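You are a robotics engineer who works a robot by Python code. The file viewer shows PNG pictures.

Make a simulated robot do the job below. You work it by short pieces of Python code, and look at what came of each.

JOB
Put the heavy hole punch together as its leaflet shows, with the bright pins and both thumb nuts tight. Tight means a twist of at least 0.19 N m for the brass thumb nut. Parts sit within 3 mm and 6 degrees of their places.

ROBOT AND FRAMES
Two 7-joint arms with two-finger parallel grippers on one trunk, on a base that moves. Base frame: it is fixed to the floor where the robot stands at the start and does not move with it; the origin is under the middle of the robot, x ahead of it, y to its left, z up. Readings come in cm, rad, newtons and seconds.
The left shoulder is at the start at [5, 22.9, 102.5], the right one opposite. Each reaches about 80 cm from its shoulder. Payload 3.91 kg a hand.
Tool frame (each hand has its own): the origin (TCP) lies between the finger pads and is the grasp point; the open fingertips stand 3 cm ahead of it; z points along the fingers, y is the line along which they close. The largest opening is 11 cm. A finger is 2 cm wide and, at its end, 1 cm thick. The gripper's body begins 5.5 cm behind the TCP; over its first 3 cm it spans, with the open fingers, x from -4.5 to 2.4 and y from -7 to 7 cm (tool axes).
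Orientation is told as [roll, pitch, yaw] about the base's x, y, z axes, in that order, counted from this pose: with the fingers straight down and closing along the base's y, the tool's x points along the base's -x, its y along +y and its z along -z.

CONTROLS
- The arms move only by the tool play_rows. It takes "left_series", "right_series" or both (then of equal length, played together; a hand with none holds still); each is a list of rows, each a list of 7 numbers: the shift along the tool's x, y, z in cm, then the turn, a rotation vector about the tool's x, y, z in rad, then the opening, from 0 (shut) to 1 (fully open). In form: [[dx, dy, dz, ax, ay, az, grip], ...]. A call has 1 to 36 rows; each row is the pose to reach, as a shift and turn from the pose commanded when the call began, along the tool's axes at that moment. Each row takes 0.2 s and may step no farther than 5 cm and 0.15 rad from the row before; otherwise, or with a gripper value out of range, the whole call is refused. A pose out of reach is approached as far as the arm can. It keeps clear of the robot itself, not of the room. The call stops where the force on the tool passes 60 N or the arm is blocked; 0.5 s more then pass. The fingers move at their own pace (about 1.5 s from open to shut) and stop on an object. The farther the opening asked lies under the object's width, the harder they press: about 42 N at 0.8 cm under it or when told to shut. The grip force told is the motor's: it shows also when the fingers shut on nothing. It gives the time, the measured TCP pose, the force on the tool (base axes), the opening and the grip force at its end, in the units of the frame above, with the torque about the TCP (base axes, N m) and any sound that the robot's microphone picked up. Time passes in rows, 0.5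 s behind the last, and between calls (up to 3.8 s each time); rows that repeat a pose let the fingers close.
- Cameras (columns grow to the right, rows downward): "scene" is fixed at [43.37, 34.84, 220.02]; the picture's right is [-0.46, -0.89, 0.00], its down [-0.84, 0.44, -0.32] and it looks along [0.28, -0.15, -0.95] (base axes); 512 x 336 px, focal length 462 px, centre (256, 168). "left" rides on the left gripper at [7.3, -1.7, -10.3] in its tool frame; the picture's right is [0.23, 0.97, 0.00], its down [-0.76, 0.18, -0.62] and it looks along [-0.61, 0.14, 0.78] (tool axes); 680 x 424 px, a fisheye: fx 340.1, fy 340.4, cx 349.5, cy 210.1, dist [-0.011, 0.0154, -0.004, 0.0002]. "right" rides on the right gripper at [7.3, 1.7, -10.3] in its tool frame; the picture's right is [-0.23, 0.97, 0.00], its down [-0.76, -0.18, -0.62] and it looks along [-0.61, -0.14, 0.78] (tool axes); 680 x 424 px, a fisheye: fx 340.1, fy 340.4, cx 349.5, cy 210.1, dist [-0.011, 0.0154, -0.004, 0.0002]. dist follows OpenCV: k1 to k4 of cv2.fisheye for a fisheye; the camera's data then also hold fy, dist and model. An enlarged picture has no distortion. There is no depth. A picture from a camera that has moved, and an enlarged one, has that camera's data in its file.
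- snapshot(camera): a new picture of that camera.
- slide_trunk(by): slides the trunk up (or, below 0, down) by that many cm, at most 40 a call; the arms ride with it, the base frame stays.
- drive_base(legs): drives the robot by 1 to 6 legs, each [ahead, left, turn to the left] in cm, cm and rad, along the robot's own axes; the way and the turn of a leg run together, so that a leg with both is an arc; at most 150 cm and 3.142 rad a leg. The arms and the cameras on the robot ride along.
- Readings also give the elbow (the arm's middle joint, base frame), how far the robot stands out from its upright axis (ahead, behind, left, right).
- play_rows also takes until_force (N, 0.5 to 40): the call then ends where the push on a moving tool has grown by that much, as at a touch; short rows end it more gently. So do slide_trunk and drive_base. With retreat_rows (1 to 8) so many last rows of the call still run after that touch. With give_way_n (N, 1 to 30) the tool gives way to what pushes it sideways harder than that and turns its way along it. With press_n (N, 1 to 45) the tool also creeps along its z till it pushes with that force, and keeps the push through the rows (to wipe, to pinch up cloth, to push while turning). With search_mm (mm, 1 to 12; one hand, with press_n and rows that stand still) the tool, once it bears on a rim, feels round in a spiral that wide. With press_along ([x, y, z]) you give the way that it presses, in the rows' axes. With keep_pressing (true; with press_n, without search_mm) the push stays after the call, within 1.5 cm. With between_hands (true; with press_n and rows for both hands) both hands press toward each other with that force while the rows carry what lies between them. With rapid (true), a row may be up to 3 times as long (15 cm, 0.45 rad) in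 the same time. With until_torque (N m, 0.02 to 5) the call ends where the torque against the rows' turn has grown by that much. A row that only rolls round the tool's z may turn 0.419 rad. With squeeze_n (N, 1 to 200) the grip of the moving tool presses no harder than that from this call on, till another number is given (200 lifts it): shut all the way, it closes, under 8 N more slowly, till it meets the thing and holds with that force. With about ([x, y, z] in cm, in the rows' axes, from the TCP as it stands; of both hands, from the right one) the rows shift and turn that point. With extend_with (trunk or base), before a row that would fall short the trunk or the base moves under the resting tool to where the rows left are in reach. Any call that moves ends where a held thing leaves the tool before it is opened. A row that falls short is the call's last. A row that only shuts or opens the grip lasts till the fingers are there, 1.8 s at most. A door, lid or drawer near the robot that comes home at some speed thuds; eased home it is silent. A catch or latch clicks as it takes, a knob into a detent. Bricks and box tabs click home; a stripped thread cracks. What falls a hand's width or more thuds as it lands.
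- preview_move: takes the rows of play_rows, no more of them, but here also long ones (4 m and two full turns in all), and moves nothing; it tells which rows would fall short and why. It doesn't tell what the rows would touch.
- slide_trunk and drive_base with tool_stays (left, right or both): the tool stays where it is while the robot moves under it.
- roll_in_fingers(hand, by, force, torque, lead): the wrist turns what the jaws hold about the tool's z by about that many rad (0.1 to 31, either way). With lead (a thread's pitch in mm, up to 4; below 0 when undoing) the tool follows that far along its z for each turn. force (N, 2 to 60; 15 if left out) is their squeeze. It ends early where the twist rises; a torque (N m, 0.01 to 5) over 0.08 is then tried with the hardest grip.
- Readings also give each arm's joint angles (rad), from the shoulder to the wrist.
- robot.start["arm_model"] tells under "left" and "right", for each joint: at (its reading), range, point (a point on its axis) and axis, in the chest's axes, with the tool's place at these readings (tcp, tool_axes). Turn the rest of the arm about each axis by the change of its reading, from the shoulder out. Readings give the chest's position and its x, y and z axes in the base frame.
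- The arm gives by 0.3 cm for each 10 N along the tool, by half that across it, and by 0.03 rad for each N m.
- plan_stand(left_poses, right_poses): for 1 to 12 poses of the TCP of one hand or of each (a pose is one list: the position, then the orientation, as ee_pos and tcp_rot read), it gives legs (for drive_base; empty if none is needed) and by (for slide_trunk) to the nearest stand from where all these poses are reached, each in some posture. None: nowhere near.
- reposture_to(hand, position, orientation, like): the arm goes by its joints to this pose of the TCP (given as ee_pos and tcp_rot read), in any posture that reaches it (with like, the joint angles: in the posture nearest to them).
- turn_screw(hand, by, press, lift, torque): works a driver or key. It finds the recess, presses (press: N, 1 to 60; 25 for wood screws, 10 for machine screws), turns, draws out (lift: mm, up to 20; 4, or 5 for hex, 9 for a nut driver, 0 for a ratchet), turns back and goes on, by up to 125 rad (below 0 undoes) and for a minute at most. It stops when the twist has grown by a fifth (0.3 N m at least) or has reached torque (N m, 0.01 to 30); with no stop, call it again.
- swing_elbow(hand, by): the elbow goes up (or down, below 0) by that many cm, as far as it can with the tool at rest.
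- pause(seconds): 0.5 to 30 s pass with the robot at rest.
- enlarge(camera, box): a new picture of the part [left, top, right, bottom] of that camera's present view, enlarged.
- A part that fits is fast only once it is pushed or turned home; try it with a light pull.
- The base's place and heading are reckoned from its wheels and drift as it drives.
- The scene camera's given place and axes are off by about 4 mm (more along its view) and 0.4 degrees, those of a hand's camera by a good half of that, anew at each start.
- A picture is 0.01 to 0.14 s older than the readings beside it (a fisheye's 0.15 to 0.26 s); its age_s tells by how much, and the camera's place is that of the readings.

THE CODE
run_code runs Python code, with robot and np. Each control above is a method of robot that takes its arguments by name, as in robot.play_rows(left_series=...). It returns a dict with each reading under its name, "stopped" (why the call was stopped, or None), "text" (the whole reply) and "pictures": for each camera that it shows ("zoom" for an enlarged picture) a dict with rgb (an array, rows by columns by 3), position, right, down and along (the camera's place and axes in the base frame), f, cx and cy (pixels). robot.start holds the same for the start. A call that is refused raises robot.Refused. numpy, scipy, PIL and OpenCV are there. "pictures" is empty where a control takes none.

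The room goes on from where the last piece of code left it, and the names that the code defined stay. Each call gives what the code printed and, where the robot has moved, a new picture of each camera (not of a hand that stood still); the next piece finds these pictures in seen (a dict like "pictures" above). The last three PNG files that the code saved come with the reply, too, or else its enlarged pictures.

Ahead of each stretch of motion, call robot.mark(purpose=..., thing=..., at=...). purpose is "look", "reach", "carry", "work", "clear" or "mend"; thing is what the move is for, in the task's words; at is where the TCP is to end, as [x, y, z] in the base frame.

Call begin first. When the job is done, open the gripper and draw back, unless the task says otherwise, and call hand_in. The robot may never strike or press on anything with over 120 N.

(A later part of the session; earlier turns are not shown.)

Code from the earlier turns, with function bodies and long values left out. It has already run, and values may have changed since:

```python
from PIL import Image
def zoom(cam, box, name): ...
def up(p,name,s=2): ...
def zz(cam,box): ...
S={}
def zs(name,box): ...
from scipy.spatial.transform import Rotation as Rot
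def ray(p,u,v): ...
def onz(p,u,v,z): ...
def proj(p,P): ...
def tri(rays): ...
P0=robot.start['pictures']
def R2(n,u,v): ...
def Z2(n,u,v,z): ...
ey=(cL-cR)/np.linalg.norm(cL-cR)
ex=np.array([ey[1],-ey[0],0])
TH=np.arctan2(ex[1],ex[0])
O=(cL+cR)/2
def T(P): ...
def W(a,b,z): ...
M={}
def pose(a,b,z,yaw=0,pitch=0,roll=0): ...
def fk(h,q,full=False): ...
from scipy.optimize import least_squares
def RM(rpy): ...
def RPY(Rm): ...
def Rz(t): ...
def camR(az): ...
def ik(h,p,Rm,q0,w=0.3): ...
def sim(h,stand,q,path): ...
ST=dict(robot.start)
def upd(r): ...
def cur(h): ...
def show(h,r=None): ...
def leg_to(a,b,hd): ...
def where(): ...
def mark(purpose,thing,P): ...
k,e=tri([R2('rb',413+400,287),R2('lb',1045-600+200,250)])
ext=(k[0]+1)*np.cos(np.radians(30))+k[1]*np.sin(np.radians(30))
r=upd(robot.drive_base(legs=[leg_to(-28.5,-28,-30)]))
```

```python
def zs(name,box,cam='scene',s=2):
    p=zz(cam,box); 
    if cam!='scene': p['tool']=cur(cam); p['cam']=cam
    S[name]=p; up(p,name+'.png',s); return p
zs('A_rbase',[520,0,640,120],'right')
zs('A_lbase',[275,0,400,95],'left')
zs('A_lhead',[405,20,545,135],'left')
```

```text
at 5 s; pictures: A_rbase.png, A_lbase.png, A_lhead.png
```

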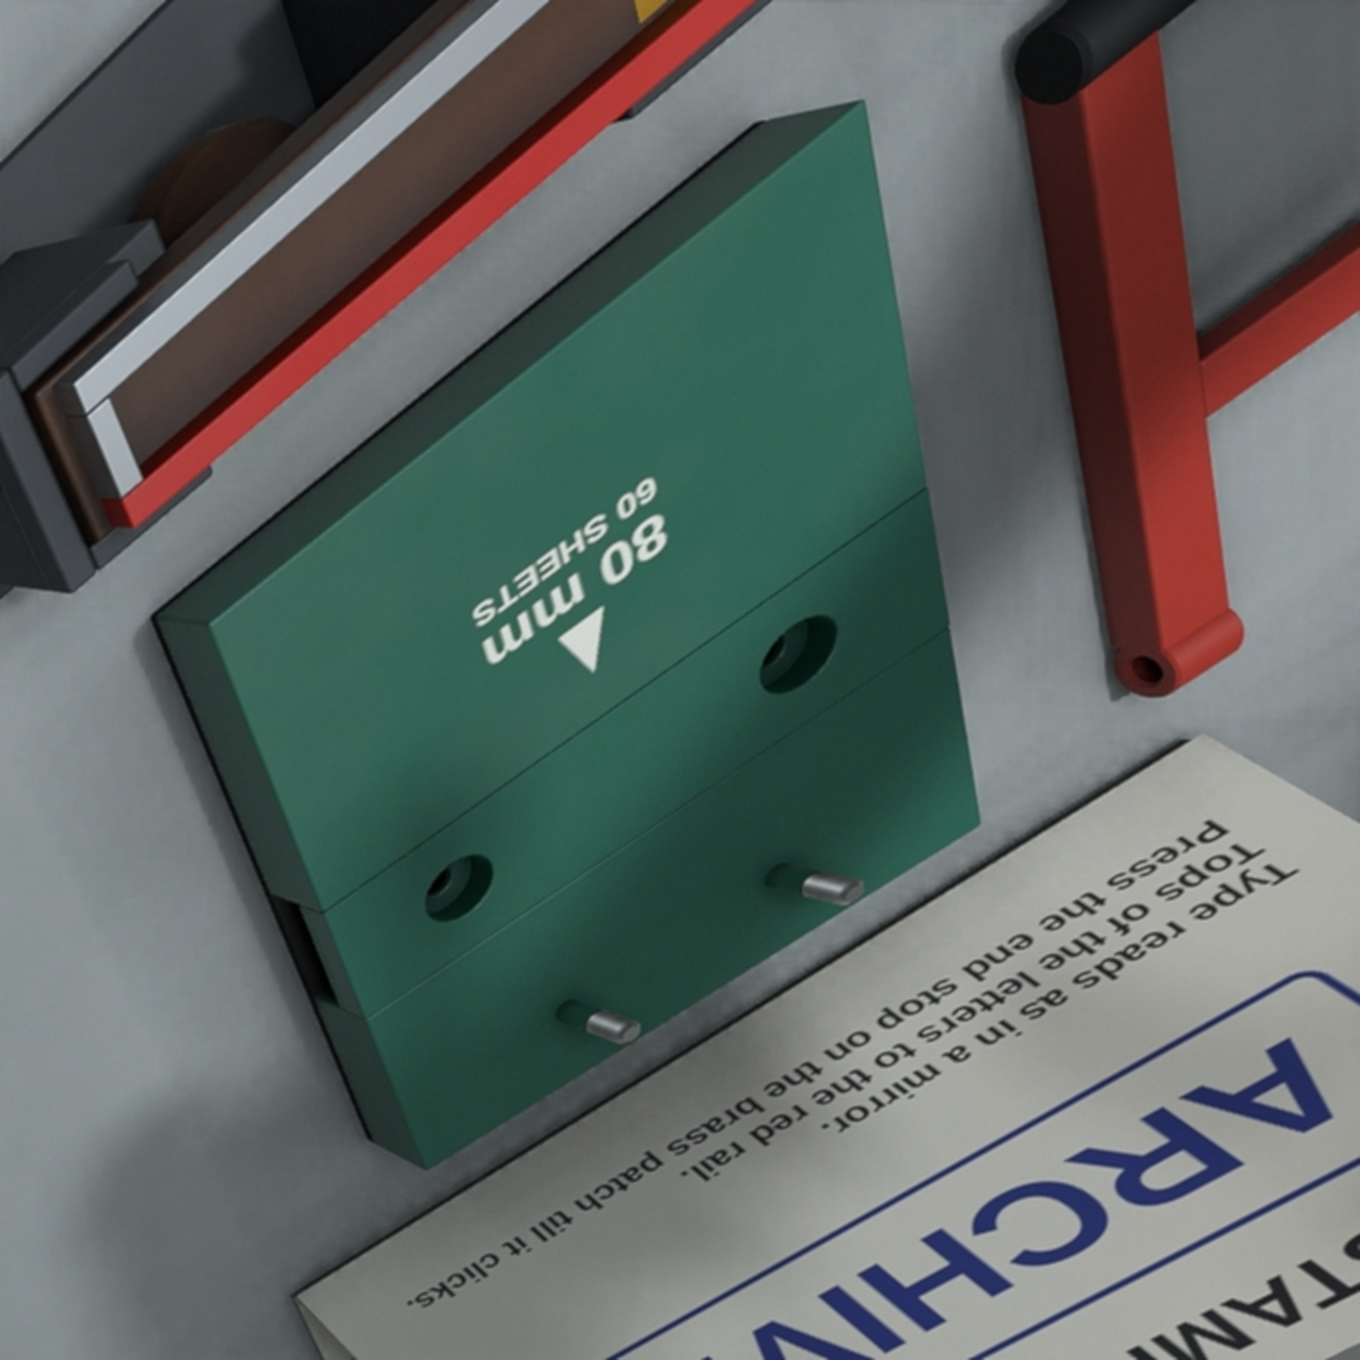

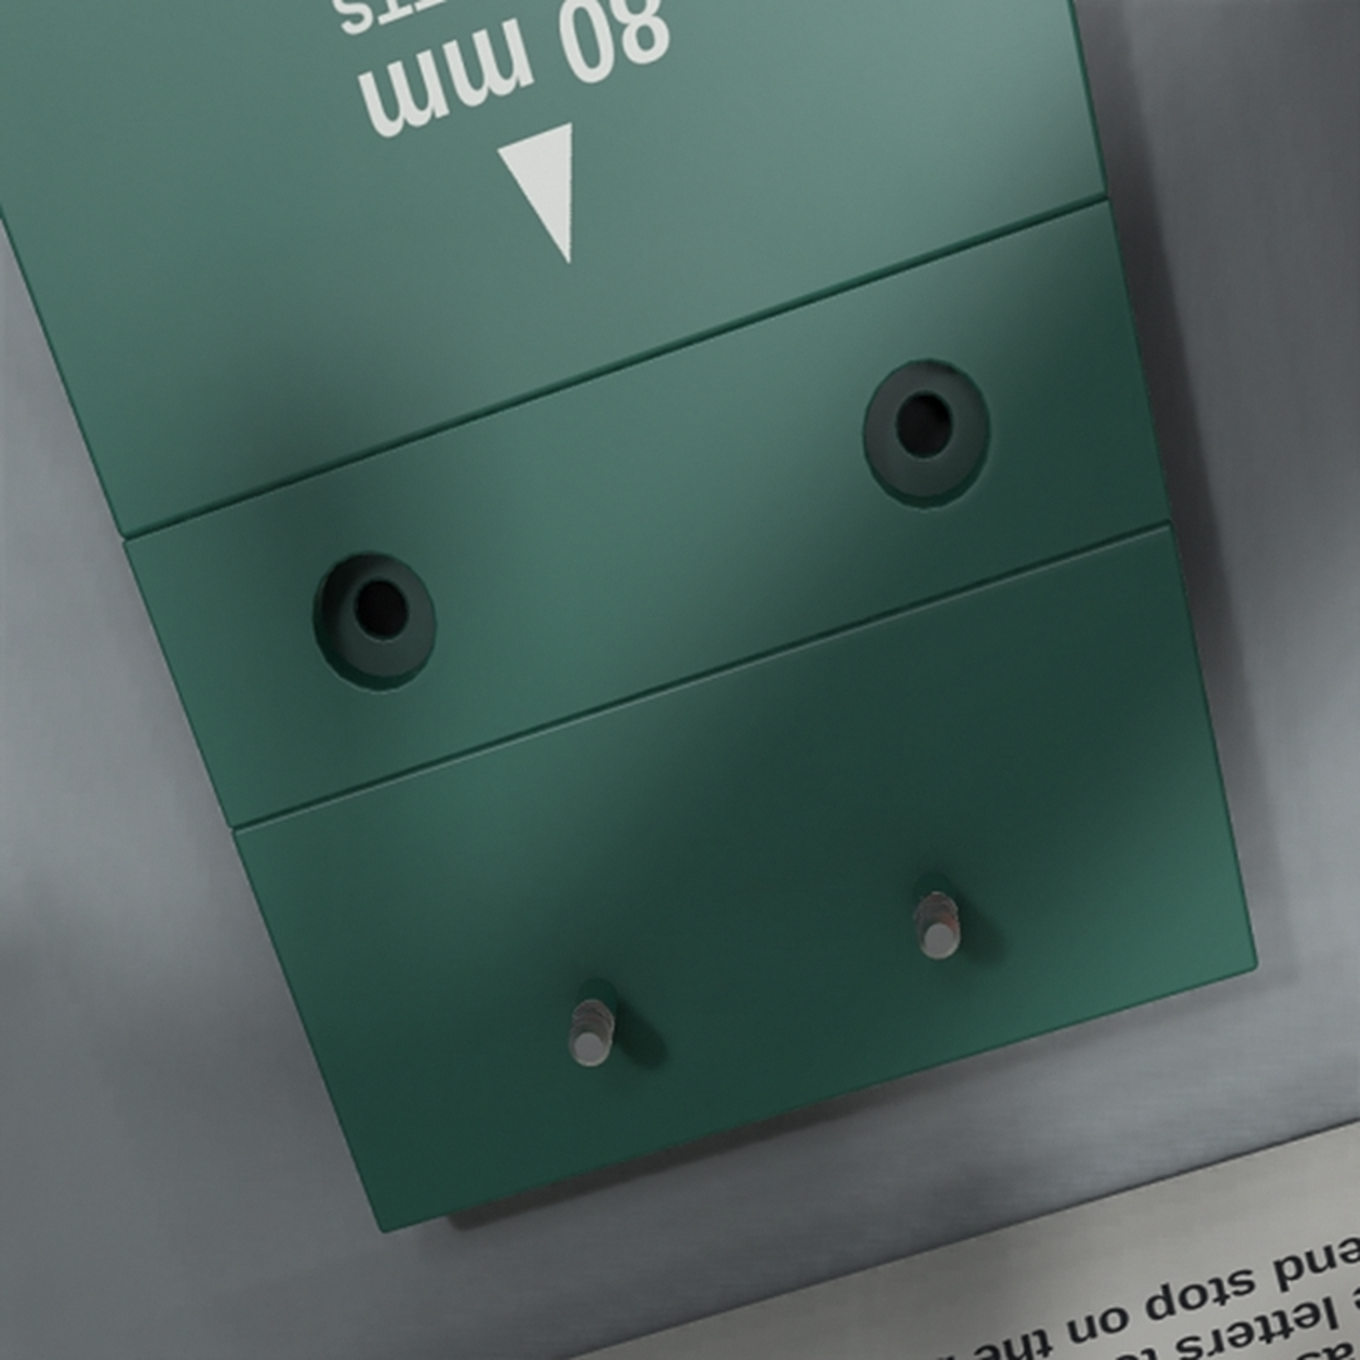

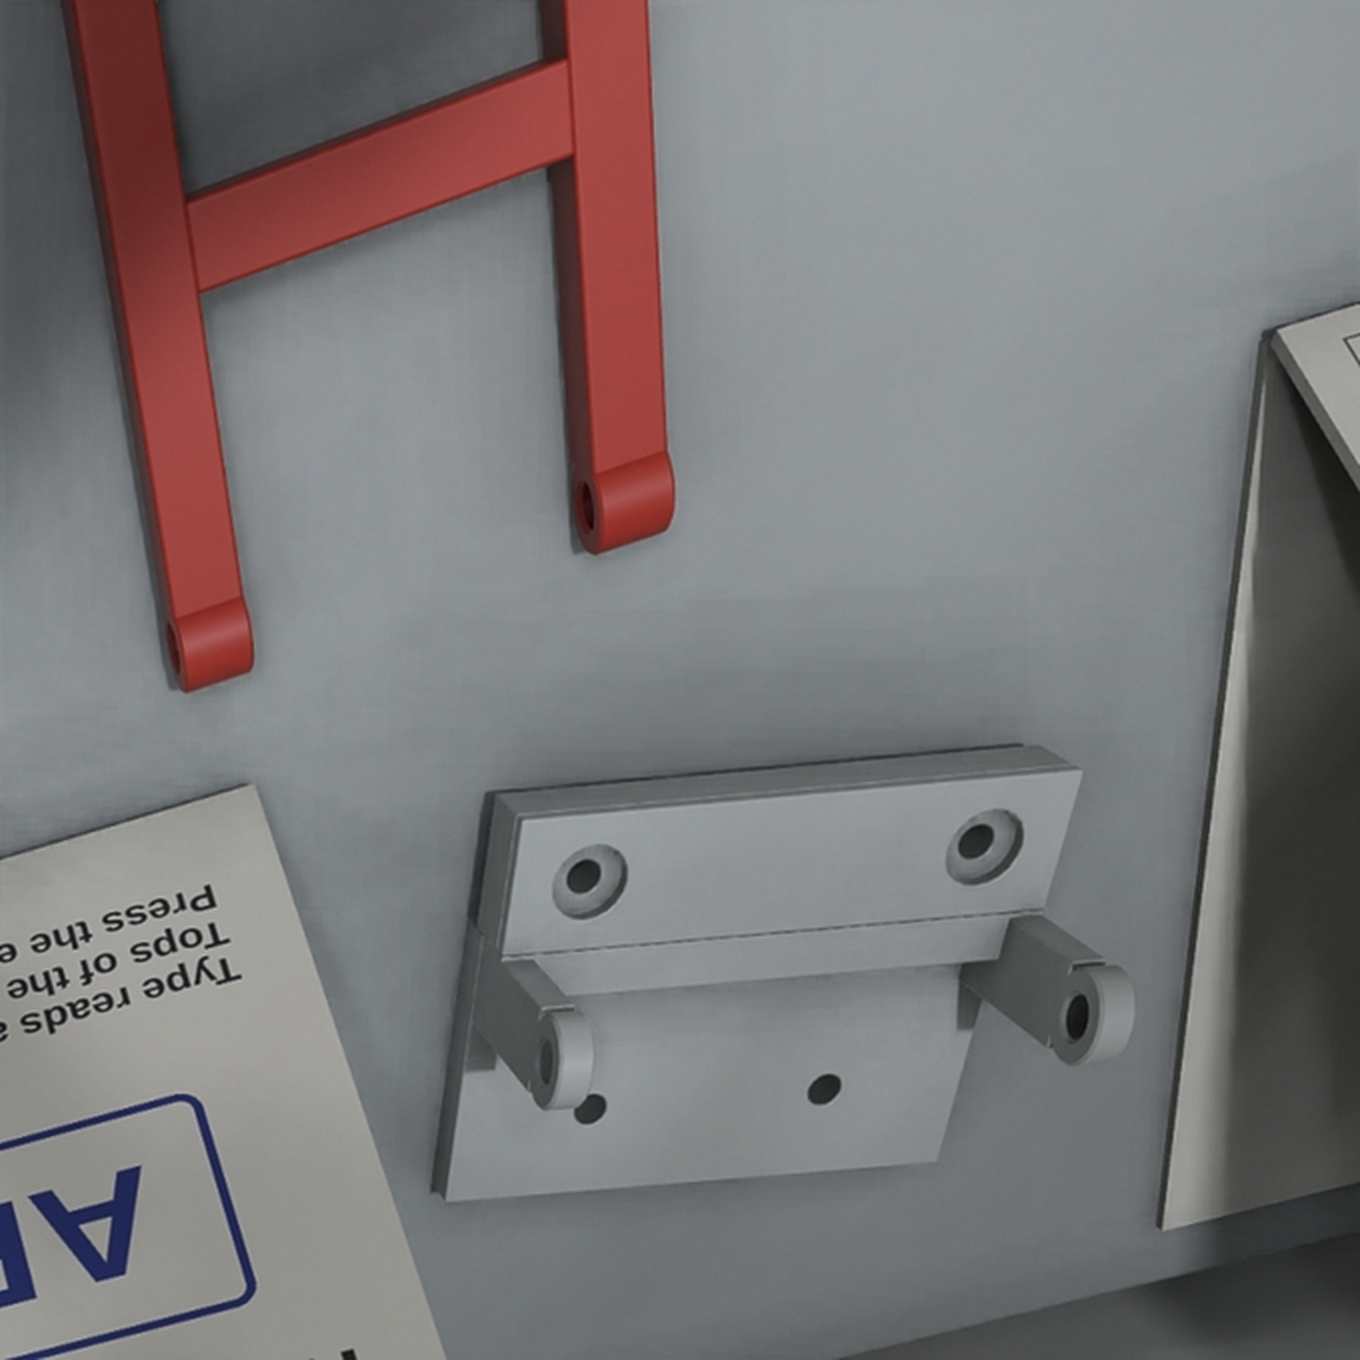

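```python
def TT(*obs):
    P,e=tri([R2(*o) for o in obs]); return T(P),np.round(e,2)
def TZ(n,u,v,z): return T(Z2(n,u,v,z))
pairs={'holeR':((459,887),(374,621)),'holeL':((798,654),(926,433)),'seamFR':((323,911),(124,539)),'seamBR':((367,1017),(232,828)),'seamFL':((927,488),(1108,196)),'seamBL':((949,627),(1171,522)),'BR':((428,1169),(383,1233)),'BL':((981,824),(1258,967)),'tip':((594,673),(569,264)),'studR':((631,1030),(589,1046)),'studL':((853,890),(939,938))}
PA={}
for k,(a,b) in pairs.items():
    PA[k],e=TT(('A_rbase',*a),('A_lbase',*b)); print(k,PA[k],e)
def onvert(n,u,v,ab):
    o,d=R2(n,u,v); P,e=tri([(o,d),(W(ab[0],ab[1],0),np.array([0,0,1.]))]); return P[2],e[0]*2
print(onvert('A_rbase',301,904,PA['seamFR']),onvert('A_rbase',274,896,PA['seamFR']),onvert('A_rbase',266,893,PA['seamFR']),onvert('A_rbase',366,1138,PA['BR']))
zs('A_slot',[545,55,585,95],'right')

def make_rows(h,wps,g=None,v=22.,w=0.62,rnd=4.,hold=0,nmin=2,gfrac=(0,1),start=None):
    p0,Ra=cur(h) if start is None else start
    ps=[p0]+[np.array(x[0],float) for x in wps]; Rs=[Ra]
    for x in wps: Rs.append(Rs[-1] if x[1] is None else x[1])
    rv=[Rot.from_matrix(Ra.T@Rm).as_rotvec() for Rm in Rs]
    X=np.hstack([np.array(ps),np.array(rv)])
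    dt=[max(np.linalg.norm(X[i+1,:3]-X[i,:3])/v,np.linalg.norm(X[i+1,3:]-X[i,3:])/w,1e-3) for i in range(len(wps))]
    t=np.r_[0,np.cumsum(dt)]; N=600; tt=np.linspace(0,t[-1],N)
    D=np.array([np.interp(tt,t,X[:,i]) for i in range(6)]).T
    if len(wps)>1:
        k=int(min(rnd/v/t[-1],0.45)*N)
        if k>0:
            E=np.vstack([2*D[0]-D[k:0:-1],D,2*D[-1]-D[-2:-k-2:-1]]); ker=np.ones(2*k+1)/(2*k+1)
            D=np.array([np.convolve(E[:,i],ker,'valid') for i in range(6)]).T
    n=max(nmin,int(np.ceil(t[-1]/0.2+1.8))); n=min(n,36-hold)
    sp=np.ones(n); 
    if n>=4: sp[0]=.4;sp[1]=.8;sp[-1]=.3;sp[-2]=.7
    elif n==3: sp[0]=.7;sp[-1]=.5
    s=np.cumsum(sp)/sp.sum()
    Y=np.array([np.interp(s*t[-1],tt,D[:,i]) for i in range(6)]).T
    g0=G[h]; g1=g0 if g is None else g/11.
    rows=[]
    for i,y in enumerate(Y):
        fr=np.clip(((i+1)/n-gfrac[0])/(gfrac[1]-gfrac[0]),0,1)
        rows.append([float(x) for x in list(Ra.T@(y[:3]-p0))+list(y[3:])+[np.clip(g0+(g1-g0)*fr,0,1)]])
    return rows+[rows[-1]]*hold
G={'left':1.,'right':1.}
def mv(h,wps,g=None,v=22.,w=0.62,rnd=4.,hold=0,nmin=2,gfrac=(0,0.7),pre=False,**kw):
    rows=make_rows(h,wps,g,v,w,rnd,hold,nmin,gfrac)
    if pre: print(len(rows),robot.preview_move(**{h+'_series':rows})['text']); return
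    r=upd(robot.play_rows(**{h+'_series':rows},**kw)); G[h]=rows[-1][6]; show(h,r); return r
def grip(h,g,**kw):
    r=upd(robot.play_rows(**{h+'_series':[[0,0,0,0,0,0,g/11.]]},**kw)); G[h]=g/11.; show(h,r); return r
mv('left',[(W(22,0.5,96),camR(-117))],g=3.5,pre=True)
```

```text
holeR [ 27.83  -31.584  82.718] [0.11 0.11]
holeL [ 28.104 -23.476  82.618] [0.17 0.17]
seamFR [ 25.804 -34.529  82.722] [0.11 0.11]
seamBR [ 29.675 -34.627  82.726] [0.09 0.09]
seamFL [ 26.285 -20.427  82.642] [0.21 0.21]
seamBL [ 30.205 -20.506  82.524] [0.17 0.17]
BR [ 35.848 -34.798  82.626] [0.04 0.04]
BL [ 36.369 -20.641  82.413] [0.15 0.15]
tip [ 24.752 -27.471  82.806] [0.17 0.17]
studR [ 33.589 -30.3    85.085] [0.06 0.06]
studL [ 33.797 -25.013  84.966] [0.09 0.09]
(np.float64(81.76366945380995), 0.12704333283442196) (np.float64(80.46760407467067), 0.16766179452143296) (np.float64(80.05464510946018), 0.16603383619705506) (np.float64(79.60975247547067), 0.08006047386840827)
16 every row is in reach
at 5 s; pictures: scene, A_slot.png
```

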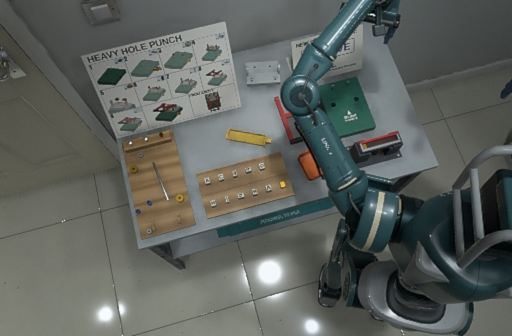

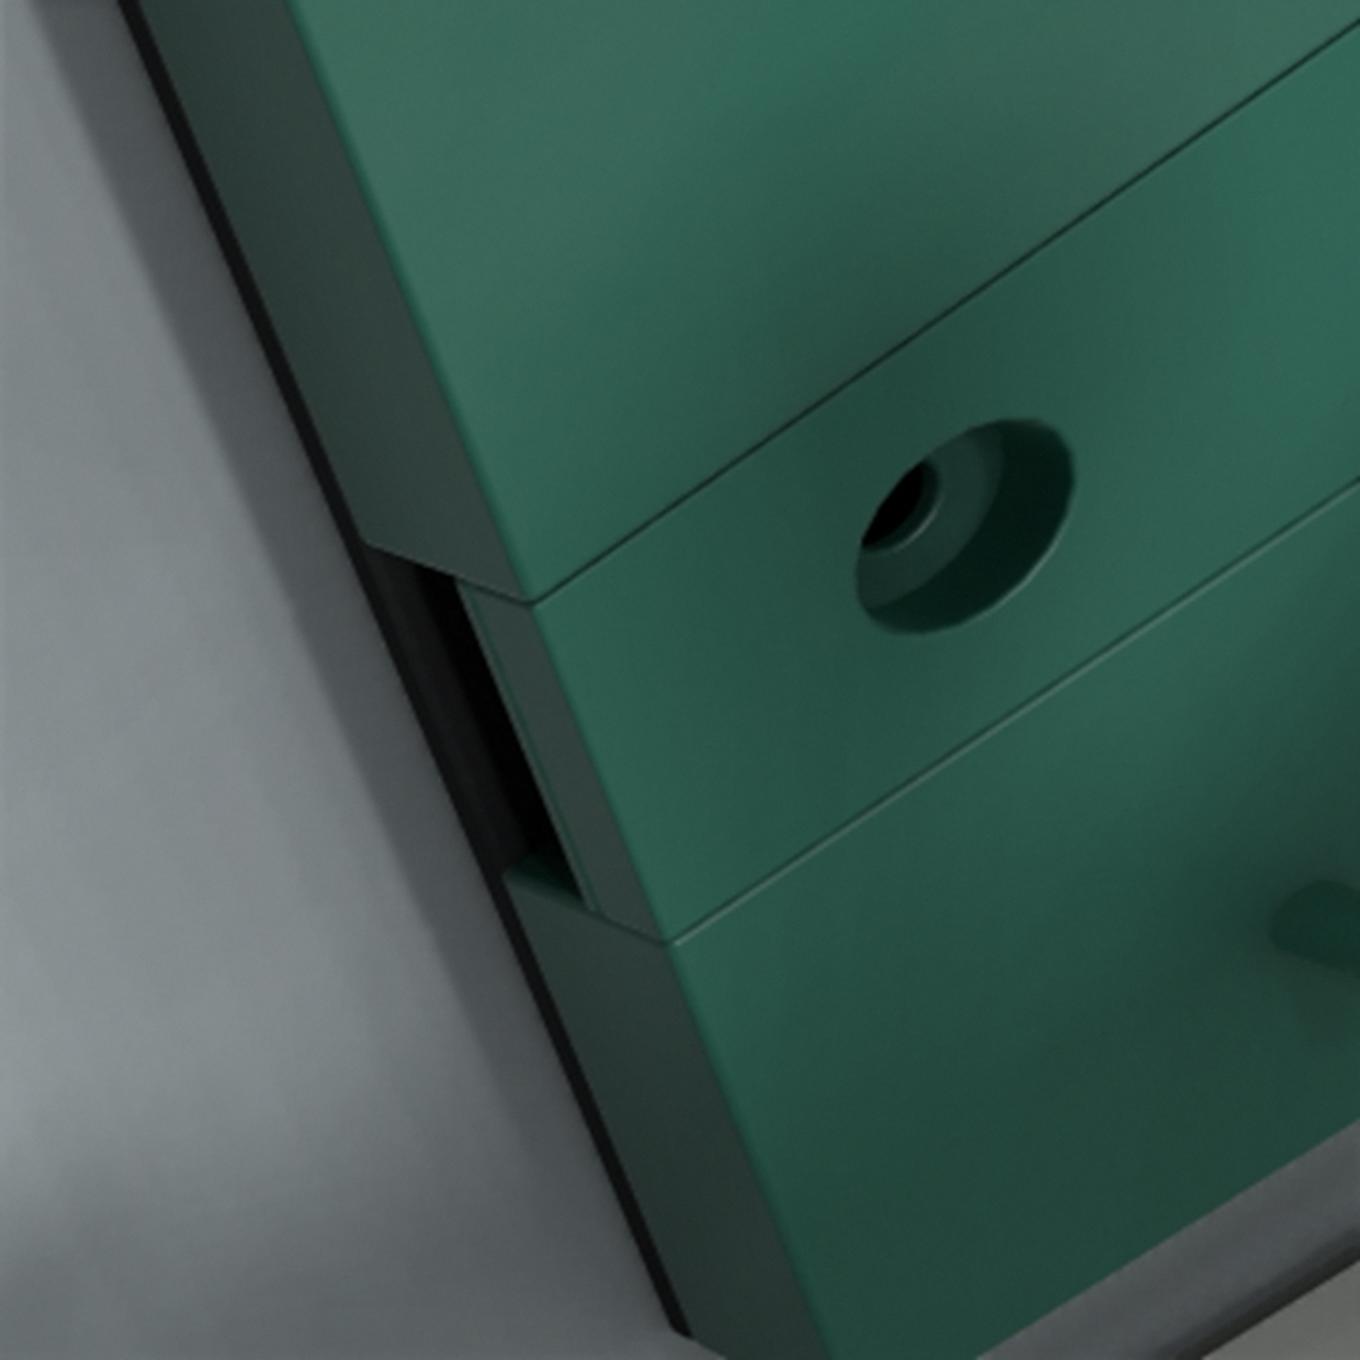

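```python
O_s,TH_s=O.copy(),TH
def set_frame(Pc,yaw):
    # table frame such that the punch's hole centre (world Pc) is at (28.2,-26.3) and its yaw is 0
    global O,TH,ex,ey
    TH=yaw; ex=np.array([np.cos(TH),np.sin(TH),0]); ey=np.array([-np.sin(TH),np.cos(TH),0])
    O=np.array([Pc[0],Pc[1],0])-28.2*ex+26.3*ey
Pc_s=(M['holeL']+M['holeR'])/2; yaw_s=TH-np.radians(0.35)
Pc_A=W(*((PA['holeL']+PA['holeR'])/2)); yaw_A=TH-np.radians(1.85)
set_frame(Pc_s,yaw_s); O_s,TH_s=O.copy(),TH
MT={k:T(v) for k,v in M.items()}
set_frame(Pc_A,yaw_A)
CAL={'left':np.zeros(6),'right':np.zeros(6)}
def eff(p):
    p=dict(p)
    if 'cam' in p:
        c=CAL[p['cam']]; Rt=p['tool'][1]; D=Rot.from_rotvec(Rt@c[3:]).as_matrix()
        p['position']=p['position']+Rt@c[:3]
    elif abs(p['position'][2]-220)<1:
        D=Rz(TH-TH_s); p['position']=O+D@(p['position']-O_s)
    else: return p
    for k in('right','down','along'): p[k]=D@p[k]
    return p
def R2(n,u,v): return ray(eff(S[n]),u/2,v/2)
def Z2(n,u,v,z): return onz(eff(S[n]),u/2,v/2,z)
def look(name,cam,P,size):
    # enlarged picture round world point P, about size cm wide
    p=robot.snapshot(camera=cam)['pictures'][cam]
    pe=eff(p) if cam=='scene' else p
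    u,v=proj(pe,P); hw=0.5*size/np.linalg.norm(P-pe['position'])*p['f']; H,Wd=p['rgb'].shape[:2]
    hh=hw*336/512 if cam=='scene' else hw
    box=[max(0,int(u-hw)),max(0,int(v-hh)),min(Wd,int(u+hw)+1),min(H,int(v+hh)+1)]
    return zs(name,box,cam)
print(MT['drK'])
mark('reach','chip drawer',W(22.3,1.3,83.4))
r=mv('left',[(W(22.9,2.6,96),camR(-116.5))],g=3.5)
look('A_dr1','left',W(25.3,7,81),15)
```

```text
[22.305  1.358 81.6  ]
left T [22.8   2.65 95.69] az -116.4 lean [ 0.05 -0.28] w 3.49 gf 0.1 F [ 0.   0.8 -0.2] Tq [ 0.01  0.01 -0.01] q [ 2.2   1.86 -2.06  1.91 -1.69  1.74 -1.44] elb [ -3.  17. 110.] stop: None
   > left joints allow a turn about the tool's z of: [1.571, -4.363]
at 8 s; pictures: scene, left, A_dr1.png
```

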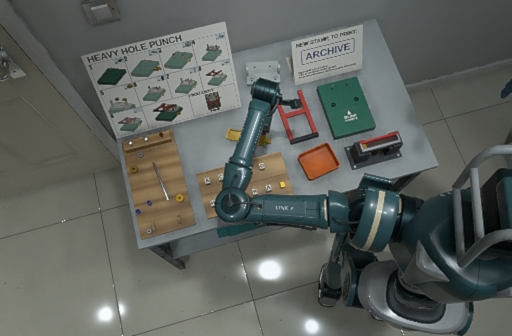

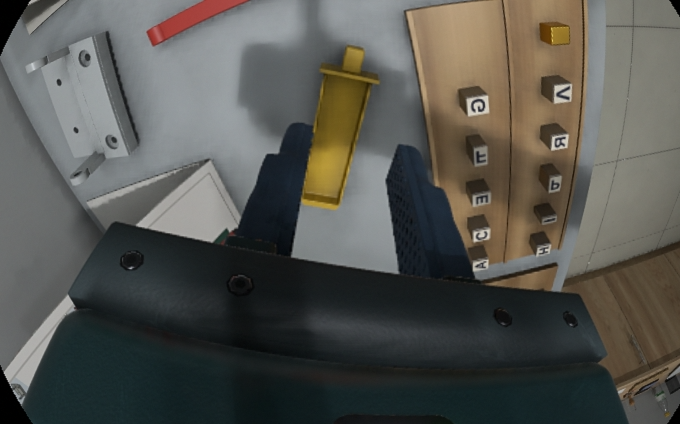

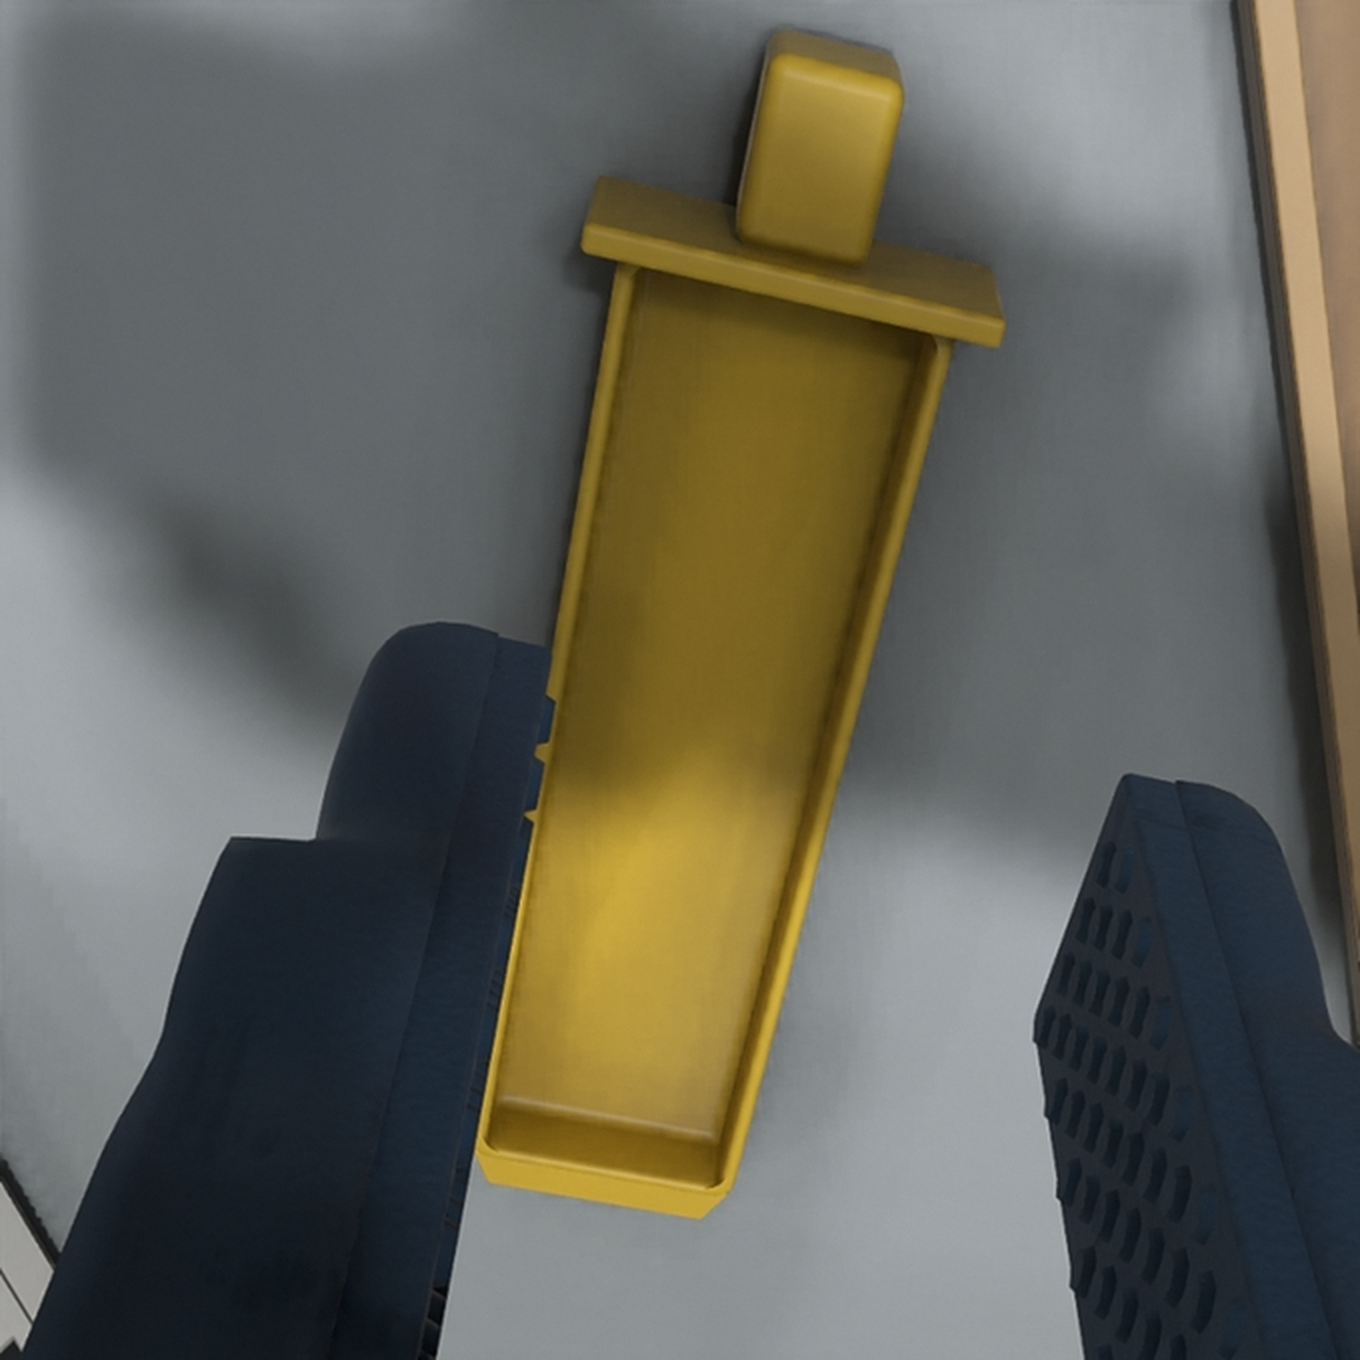

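```python
look('A_head2','left',W(46.5,-3.7,82),17)
zs('A_fing35',[270,100,440,200],'left')
def toolray(n,u,v):
    o,d=R2(n,u,v); p,Rt=S[n]['tool']; return Rt.T@(o-p),Rt.T@d
def ontool(n,u,v,ax,val):
    o,d=toolray(n,u,v); return o+d*(val-o[ax])/d[ax]
print('finger+ front',ontool('A_dr1',1125,774,2,3),'back',ontool('A_dr1',1033,1025,2,3),'finger- front',ontool('A_dr1',551,648,2,3))
for nm,(u,v,z) in {'k1':(772,50,81.3),'k2':(905,82,81.3),'f1':(581,253,81.8),'f2':(998,348,81.8),'f1o':(585,222,81.8),'f2o':(1006,319,81.8),'f1b':(600,176,79.9),'f2b':(991,265,79.9),'t1':(487,1183,81.1),'t2':(704,1219,81.1),'s1':(475,1150,81.1),'s2':(734,1190,81.1),'w1':(616,265,81.1),'w2':(953,342,81.1)}.items(): print(nm,TZ('A_dr1',u,v,z))
print(TT(('A_dr1',585,222),('drawer',759,283)),TT(('A_dr1',1006,319),('drawer',725,459)),TT(('A_dr1',991,265),('drawer',722,492)),TT(('A_dr1',487,1183),('drawer',188,222)),TT(('A_dr1',704,1219),('drawer',161,346)))
```

```text
finger+ front [1.081 1.727 3.   ] back [-0.942  1.712  3.   ] finger- front [ 1.102 -2.08   3.   ]
k1 [22.606 -0.178 81.3  ]
k2 [21.376  0.412 81.3  ]
f1 [24.935  1.107 81.8  ]
f2 [20.934  3.035 81.8  ]
f1o [24.809  0.828 81.8  ]
f2o [20.801  2.763 81.8  ]
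f1b [24.788  0.848 79.9  ]
f2b [20.821  2.737 79.9  ]
t1 [29.878 12.835 81.1  ]
t2 [27.089 14.156 81.1  ]
s1 [29.86  12.249 81.1  ]
s2 [26.548 13.752 81.1  ]
w1 [24.713  1.477 81.1  ]
w2 [21.386  3.084 81.1  ]
(array([25.029,  1.099, 80.902]), array([0.11, 0.11])) (array([20.925,  2.99 , 81.483]), array([0.18, 0.18])) (array([20.945,  3.009, 79.417]), array([0.19, 0.19])) (array([29.993, 13.053, 80.796]), array([0.01, 0.01])) (array([27.195, 14.369, 80.848]), array([0.05, 0.05]))
at 8 s; pictures: A_head2.png, A_fing35.png
```

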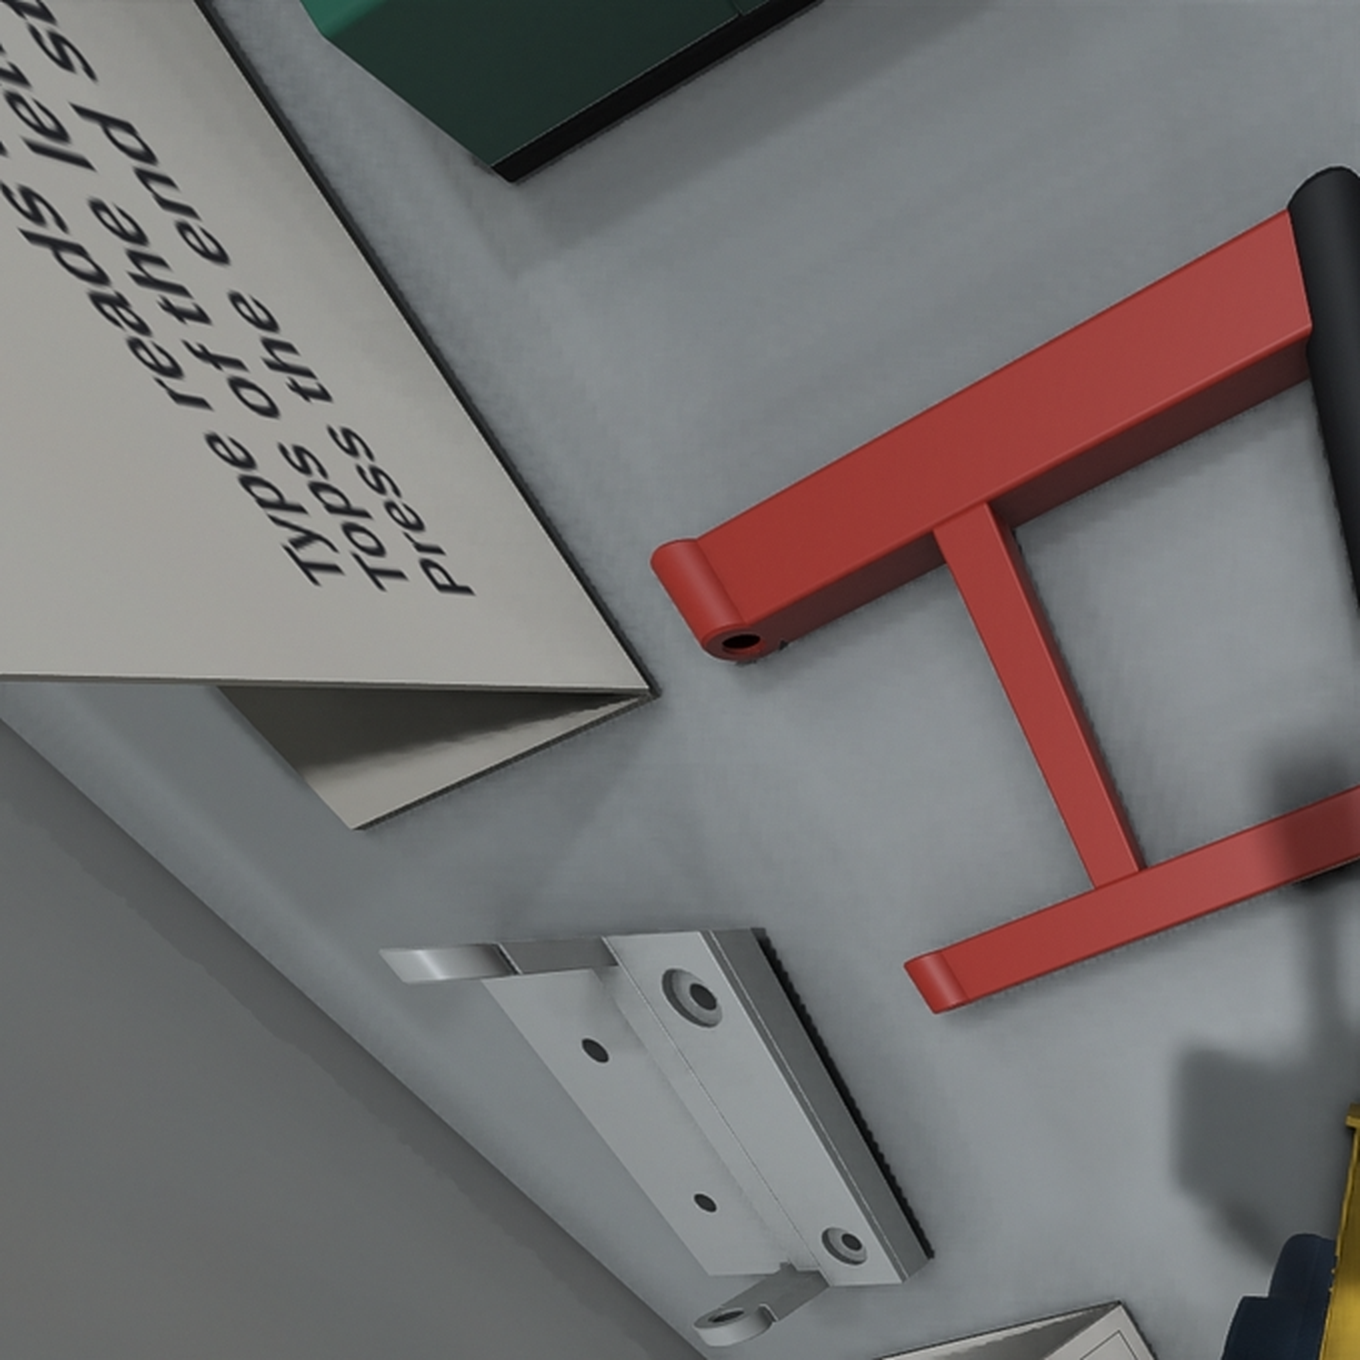

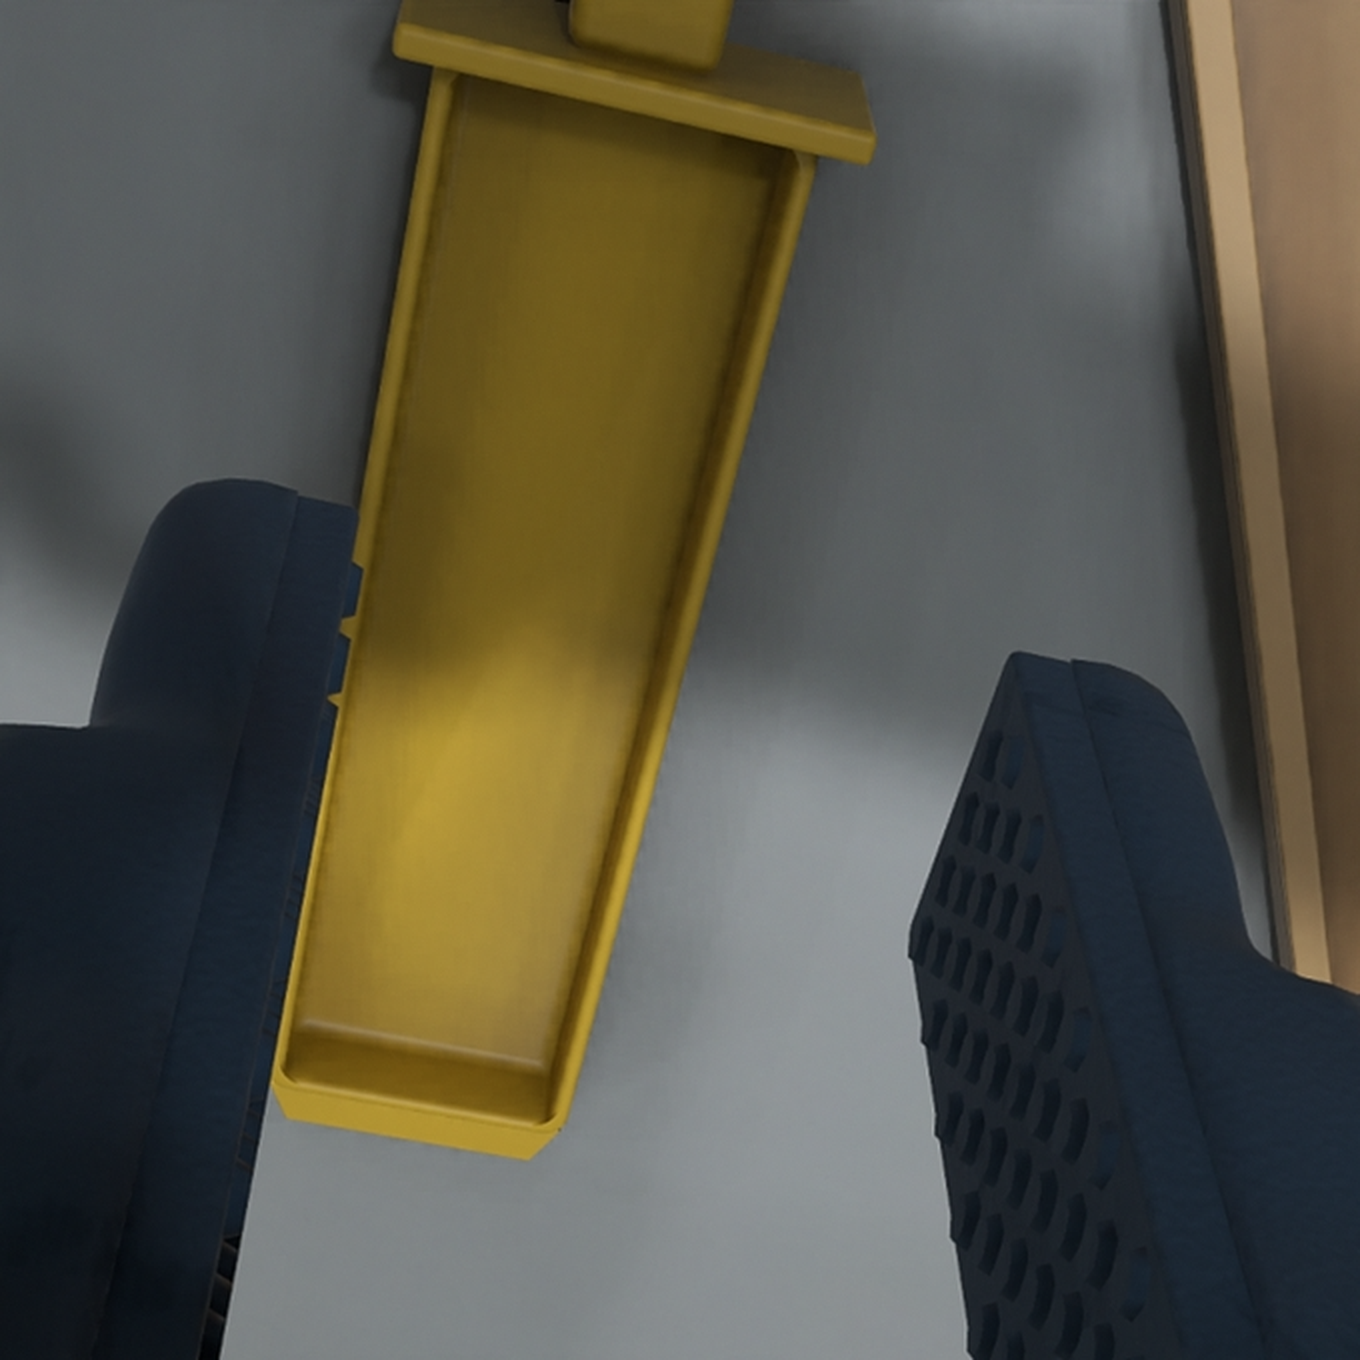

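```python
OBS=[]   # (point name, picture name, u, v)
FOBS=[]  # (picture, u, v, sx, sy, width): fingertip corner of the pad's plate
DIST=[]  # (p1,p2,dist,sigma)
LEVEL={} # level name -> list of points
def ob(pic,**kw):
    global OBS
    for k,(u,v) in kw.items():
        OBS=[o for o in OBS if not(o[0]==pic[0]+'.'+k and o[1]==pic)]; OBS.append((pic[0]+'.'+k,pic,u,v))
for k,(a,b) in pairs.items(): ob('A_rbase',**{k:a}); ob('A_lbase',**{k:b})
ob('A_lhead',hhR=(590,1109),hhL=(824,1089),hpR=(590,881),hpL=(985,847),hFR=(522,819),hFL=(1083,770),hBL=(937,1161),card=(252,784),leaf=(1264,334),barR1=(187,203),barR2=(202,291),barL1=(568,60),barL2=(574,156))
ob('A_head2',hhR=(595,1050),hhL=(705,1203),hpR=(692,997),hpL=(844,1245),hFR=(701,931),hFL=(902,1283),hBL=(709,1275),card=(661,693),leaf=(1121,1302),barR1=(990,503),barR2=(933,531),barL1=(1140,871),barL2=(1096,888))
ob('A_rbase',barR1=(1202,369),barR2=(1208,417))
for n,c in (('0_left','left'),('0_right','right')):
    p=dict(P0[c]); p['cam']=c; p['tool']=(np.array(robot.start[c+'_ee_pos']),RM(robot.start[c+'_tcp_rot'])); S[n]=p
FOBS+=[('A_fing35',1011,651,1,1,3.49),('A_fing35',908,935,-1,1,3.49),('A_fing35',359,508,1,-1,3.49)]
DIST+=[('A.holeL','A.holeR',8.0,0.01),('A.hpL','A.hpR',8.0,0.015)]
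LEVEL['baseTop']=['A.'+k for k in('holeL','holeR','seamFR','seamBR','seamFL','seamBL','BR','BL','tip')]
LEVEL['table']=['A.card','A.leaf']
LEVEL['headLow']=['A.hhR','A.hhL','A.hBL'];LEVEL['headHigh']=['A.hpR','A.hpL','A.hFR','A.hFL'];LEVEL['lev']=['A.barR1','A.barR2','A.barL1','A.barL2']
PT={}
def vkey(n): return (S[n]['cam'],)+tuple(np.round(S[n]['tool'][0],2))
def BA(verbose=True,only=None):
    from collections import Counter
    cnt=Counter(o[0] for o in OBS); inlev={p for v in LEVEL.values() for p in v}
    names=[k for k in cnt if cnt[k]>1 or k in inlev]; obs=[o for o in OBS if o[0] in names]
    views=sorted({vkey(o[1]) for o in obs}); levs=list(LEVEL)
    ci={'left':0,'right':1}
    ro=np.array([ray(S[o[1]],o[2]/2,o[3]/2) for o in obs]); Rt=np.array([S[o[1]]['tool'][1] for o in obs]); tp=np.array([S[o[1]]['tool'][0] for o in obs])
    ic=np.array([ci[S[o[1]]['cam']] for o in obs]); iv=np.array([views.index(vkey(o[1])) for o in obs]); ip=np.array([names.index(o[0]) for o in obs])
    sg=np.array([max(1.0/S[o[1]]['f'],0.0004) for o in obs])
    fo=[]
    for n,u,v,sx,sy,wd in FOBS:
        o,d=ray(S[n],u/2,v/2); p,Rm=S[n]['tool']; fo.append((ci[S[n]['cam']],Rm.T@(o-p),Rm.T@d,sx,sy,wd))
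    X0=[]
    for k in names:
        rr=[R2(*o[1:]) for o in obs if o[0]==k]
        X0.append(PT[k] if k in PT else (tri(rr)[0] if len({vkey(o[1]) for o in obs if o[0]==k})>1 else rr[0][0]+rr[0][1]*(82-rr[0][0][2])/rr[0][1][2]))
    nv=len(views); npn=len(names)
    def un(x): return x[:12].reshape(2,6),x[12:15],x[15:15+6*nv].reshape(nv,6),x[15+6*nv:15+6*nv+3*npn].reshape(npn,3),x[15+6*nv+3*npn:]
    def res(x,parts=False):
        c,fg,vw,X,lv=un(x)
        o=ro[:,0]+np.einsum('nij,nj->ni',Rt,c[ic,:3])+vw[iv,:3]+np.cross(vw[iv,3:],ro[:,0]-tp)
        d=ro[:,1]+np.cross(np.einsum('nij,nj->ni',Rt,c[ic,3:])+vw[iv,3:],ro[:,1])
        e=X[ip]-o; e/=np.linalg.norm(e,axis=1)[:,None]
        r1=np.cross(e,d)/sg[:,None]
        r2=[]
        for i,o_,d_,sx,sy,wd in fo:
            Pf=np.array([sx*(1+fg[0]),sy*(wd/2+0.13+fg[1]),3+fg[2]]); r2+=list(np.cross(Pf-o_-c[i,:3],d_+np.cross(c[i,3:],d_))/0.02)
        r3=[(np.linalg.norm(X[names.index(a)]-X[names.index(b)])-dd)/s for a,b,dd,s in DIST if a in names and b in names]
        r4=[(X[names.index(k),2]-lv[j])/0.03 for j,L_ in enumerate(levs) for k in LEVEL[L_] if k in names]
        if parts: return r1,r2
        return np.r_[r1.ravel(),r2,r3,r4,(c[:,:3]/0.2).ravel(),(c[:,3:]/0.004).ravel(),fg/np.array([.03,.05,.03]),(vw[:,:3]/0.04).ravel(),(vw[:,3:]/0.001).ravel()]
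    x0=np.r_[CAL['left'],CAL['right'],np.zeros(3+6*nv),np.ravel(X0),np.full(len(levs),82.)]
    s=least_squares(res,x0,x_scale='jac',loss='soft_l1',f_scale=2.5); c,fg,vw,X,lv=un(s.x)
    CAL['left'],CAL['right']=c[0].copy(),c[1].copy()
    for k,P in zip(names,X): PT[k]=P.copy()
    r1,r2=res(s.x,True); er=np.linalg.norm(r1,axis=1)
    print('cal L',c[0,:3],np.degrees(c[0,3:]),'R',c[1,:3],np.degrees(c[1,3:]),'fing',fg,'rms',np.sqrt((er**2).mean()).round(2),'view max',np.abs(vw[:,:3]).max().round(3),np.abs(vw[:,3:]).max().round(4))
    print('levels',{k:round(float(z),2) for k,z in zip(levs,lv)}); print('bad',[(o[0],o[1],round(float(e),1)) for o,e in zip(obs,er) if e>3.5])
    if verbose:
        for k in names:
            if only is None or any(k.startswith(z) for z in only): print(k,T(PT[k]).round(2),end='; ')
        print()
BA()
```

```text
cal L [-0.196  0.292  0.258] [ 0.354 -0.137 -0.039] R [-0.003 -0.008 -0.261] [-0.186 -0.101 -0.167] fing [-0.013 -0.02   0.   ] rms 0.4 view max 0.015 0.0003
levels {'baseTop': 83.36, 'table': 80.58, 'headLow': 81.6, 'headHigh': 82.95, 'lev': 81.95}
bad []
A.holeR [ 28.26 -30.33  83.36]; A.holeL [ 28.21 -22.33  83.36]; A.seamFR [ 26.36 -33.3   83.36]; A.seamBR [ 30.19 -33.28  83.36]; A.seamFL [ 26.3  -19.37  83.36]; A.seamBL [ 30.15 -19.35  83.36]; A.BR [ 36.26 -33.25  83.36]; A.BL [ 36.16 -19.31  83.36]; A.tip [ 25.07 -26.36  83.36]; A.studR [ 33.87 -28.88  85.81]; A.studL [ 33.86 -23.67  85.77]; A.hhR [48.43 -6.53 81.6 ]; A.hhL [49.39 -1.48 81.6 ]; A.hpR [42.67 -6.84 82.96]; A.hpL [44.2   1.   82.95]; A.hFR [41.02 -8.1  82.95]; A.hFL [43.14  2.76 82.95]; A.hBL [51.87  1.05 81.6 ]; A.card [ 39.62 -12.91  80.58]; A.leaf [36.69  6.45 80.58]; A.barR1 [ 28.81 -13.14  81.95]; A.barR2 [ 30.23 -13.06  81.95]; A.barL1 [28.54 -6.51 81.95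]; A.barL2 [29.98 -6.45 81.95];
at 8 s; pictures: none, as the robot has not moved
```

```python
def crop(n,u,v,hw,s):
    im=Image.fromarray(S[n]['rgb']).crop((u-hw,v-hw,u+hw,v+hw)).resize((2*hw*s,2*hw*s),Image.BICUBIC)
    return np.clip(255*(np.array(im)/255.)**0.6,0,255).astype(np.uint8)
Image.fromarray(np.vstack([np.hstack([crop('0_left',220,130,30,10),crop('0_left',475,180,30,10)]),np.hstack([crop('0_right',235,185,30,10),crop('0_right',480,135,30,10)])])).save('a.png')
```

```text
at 8 s; pictures: a.png
```

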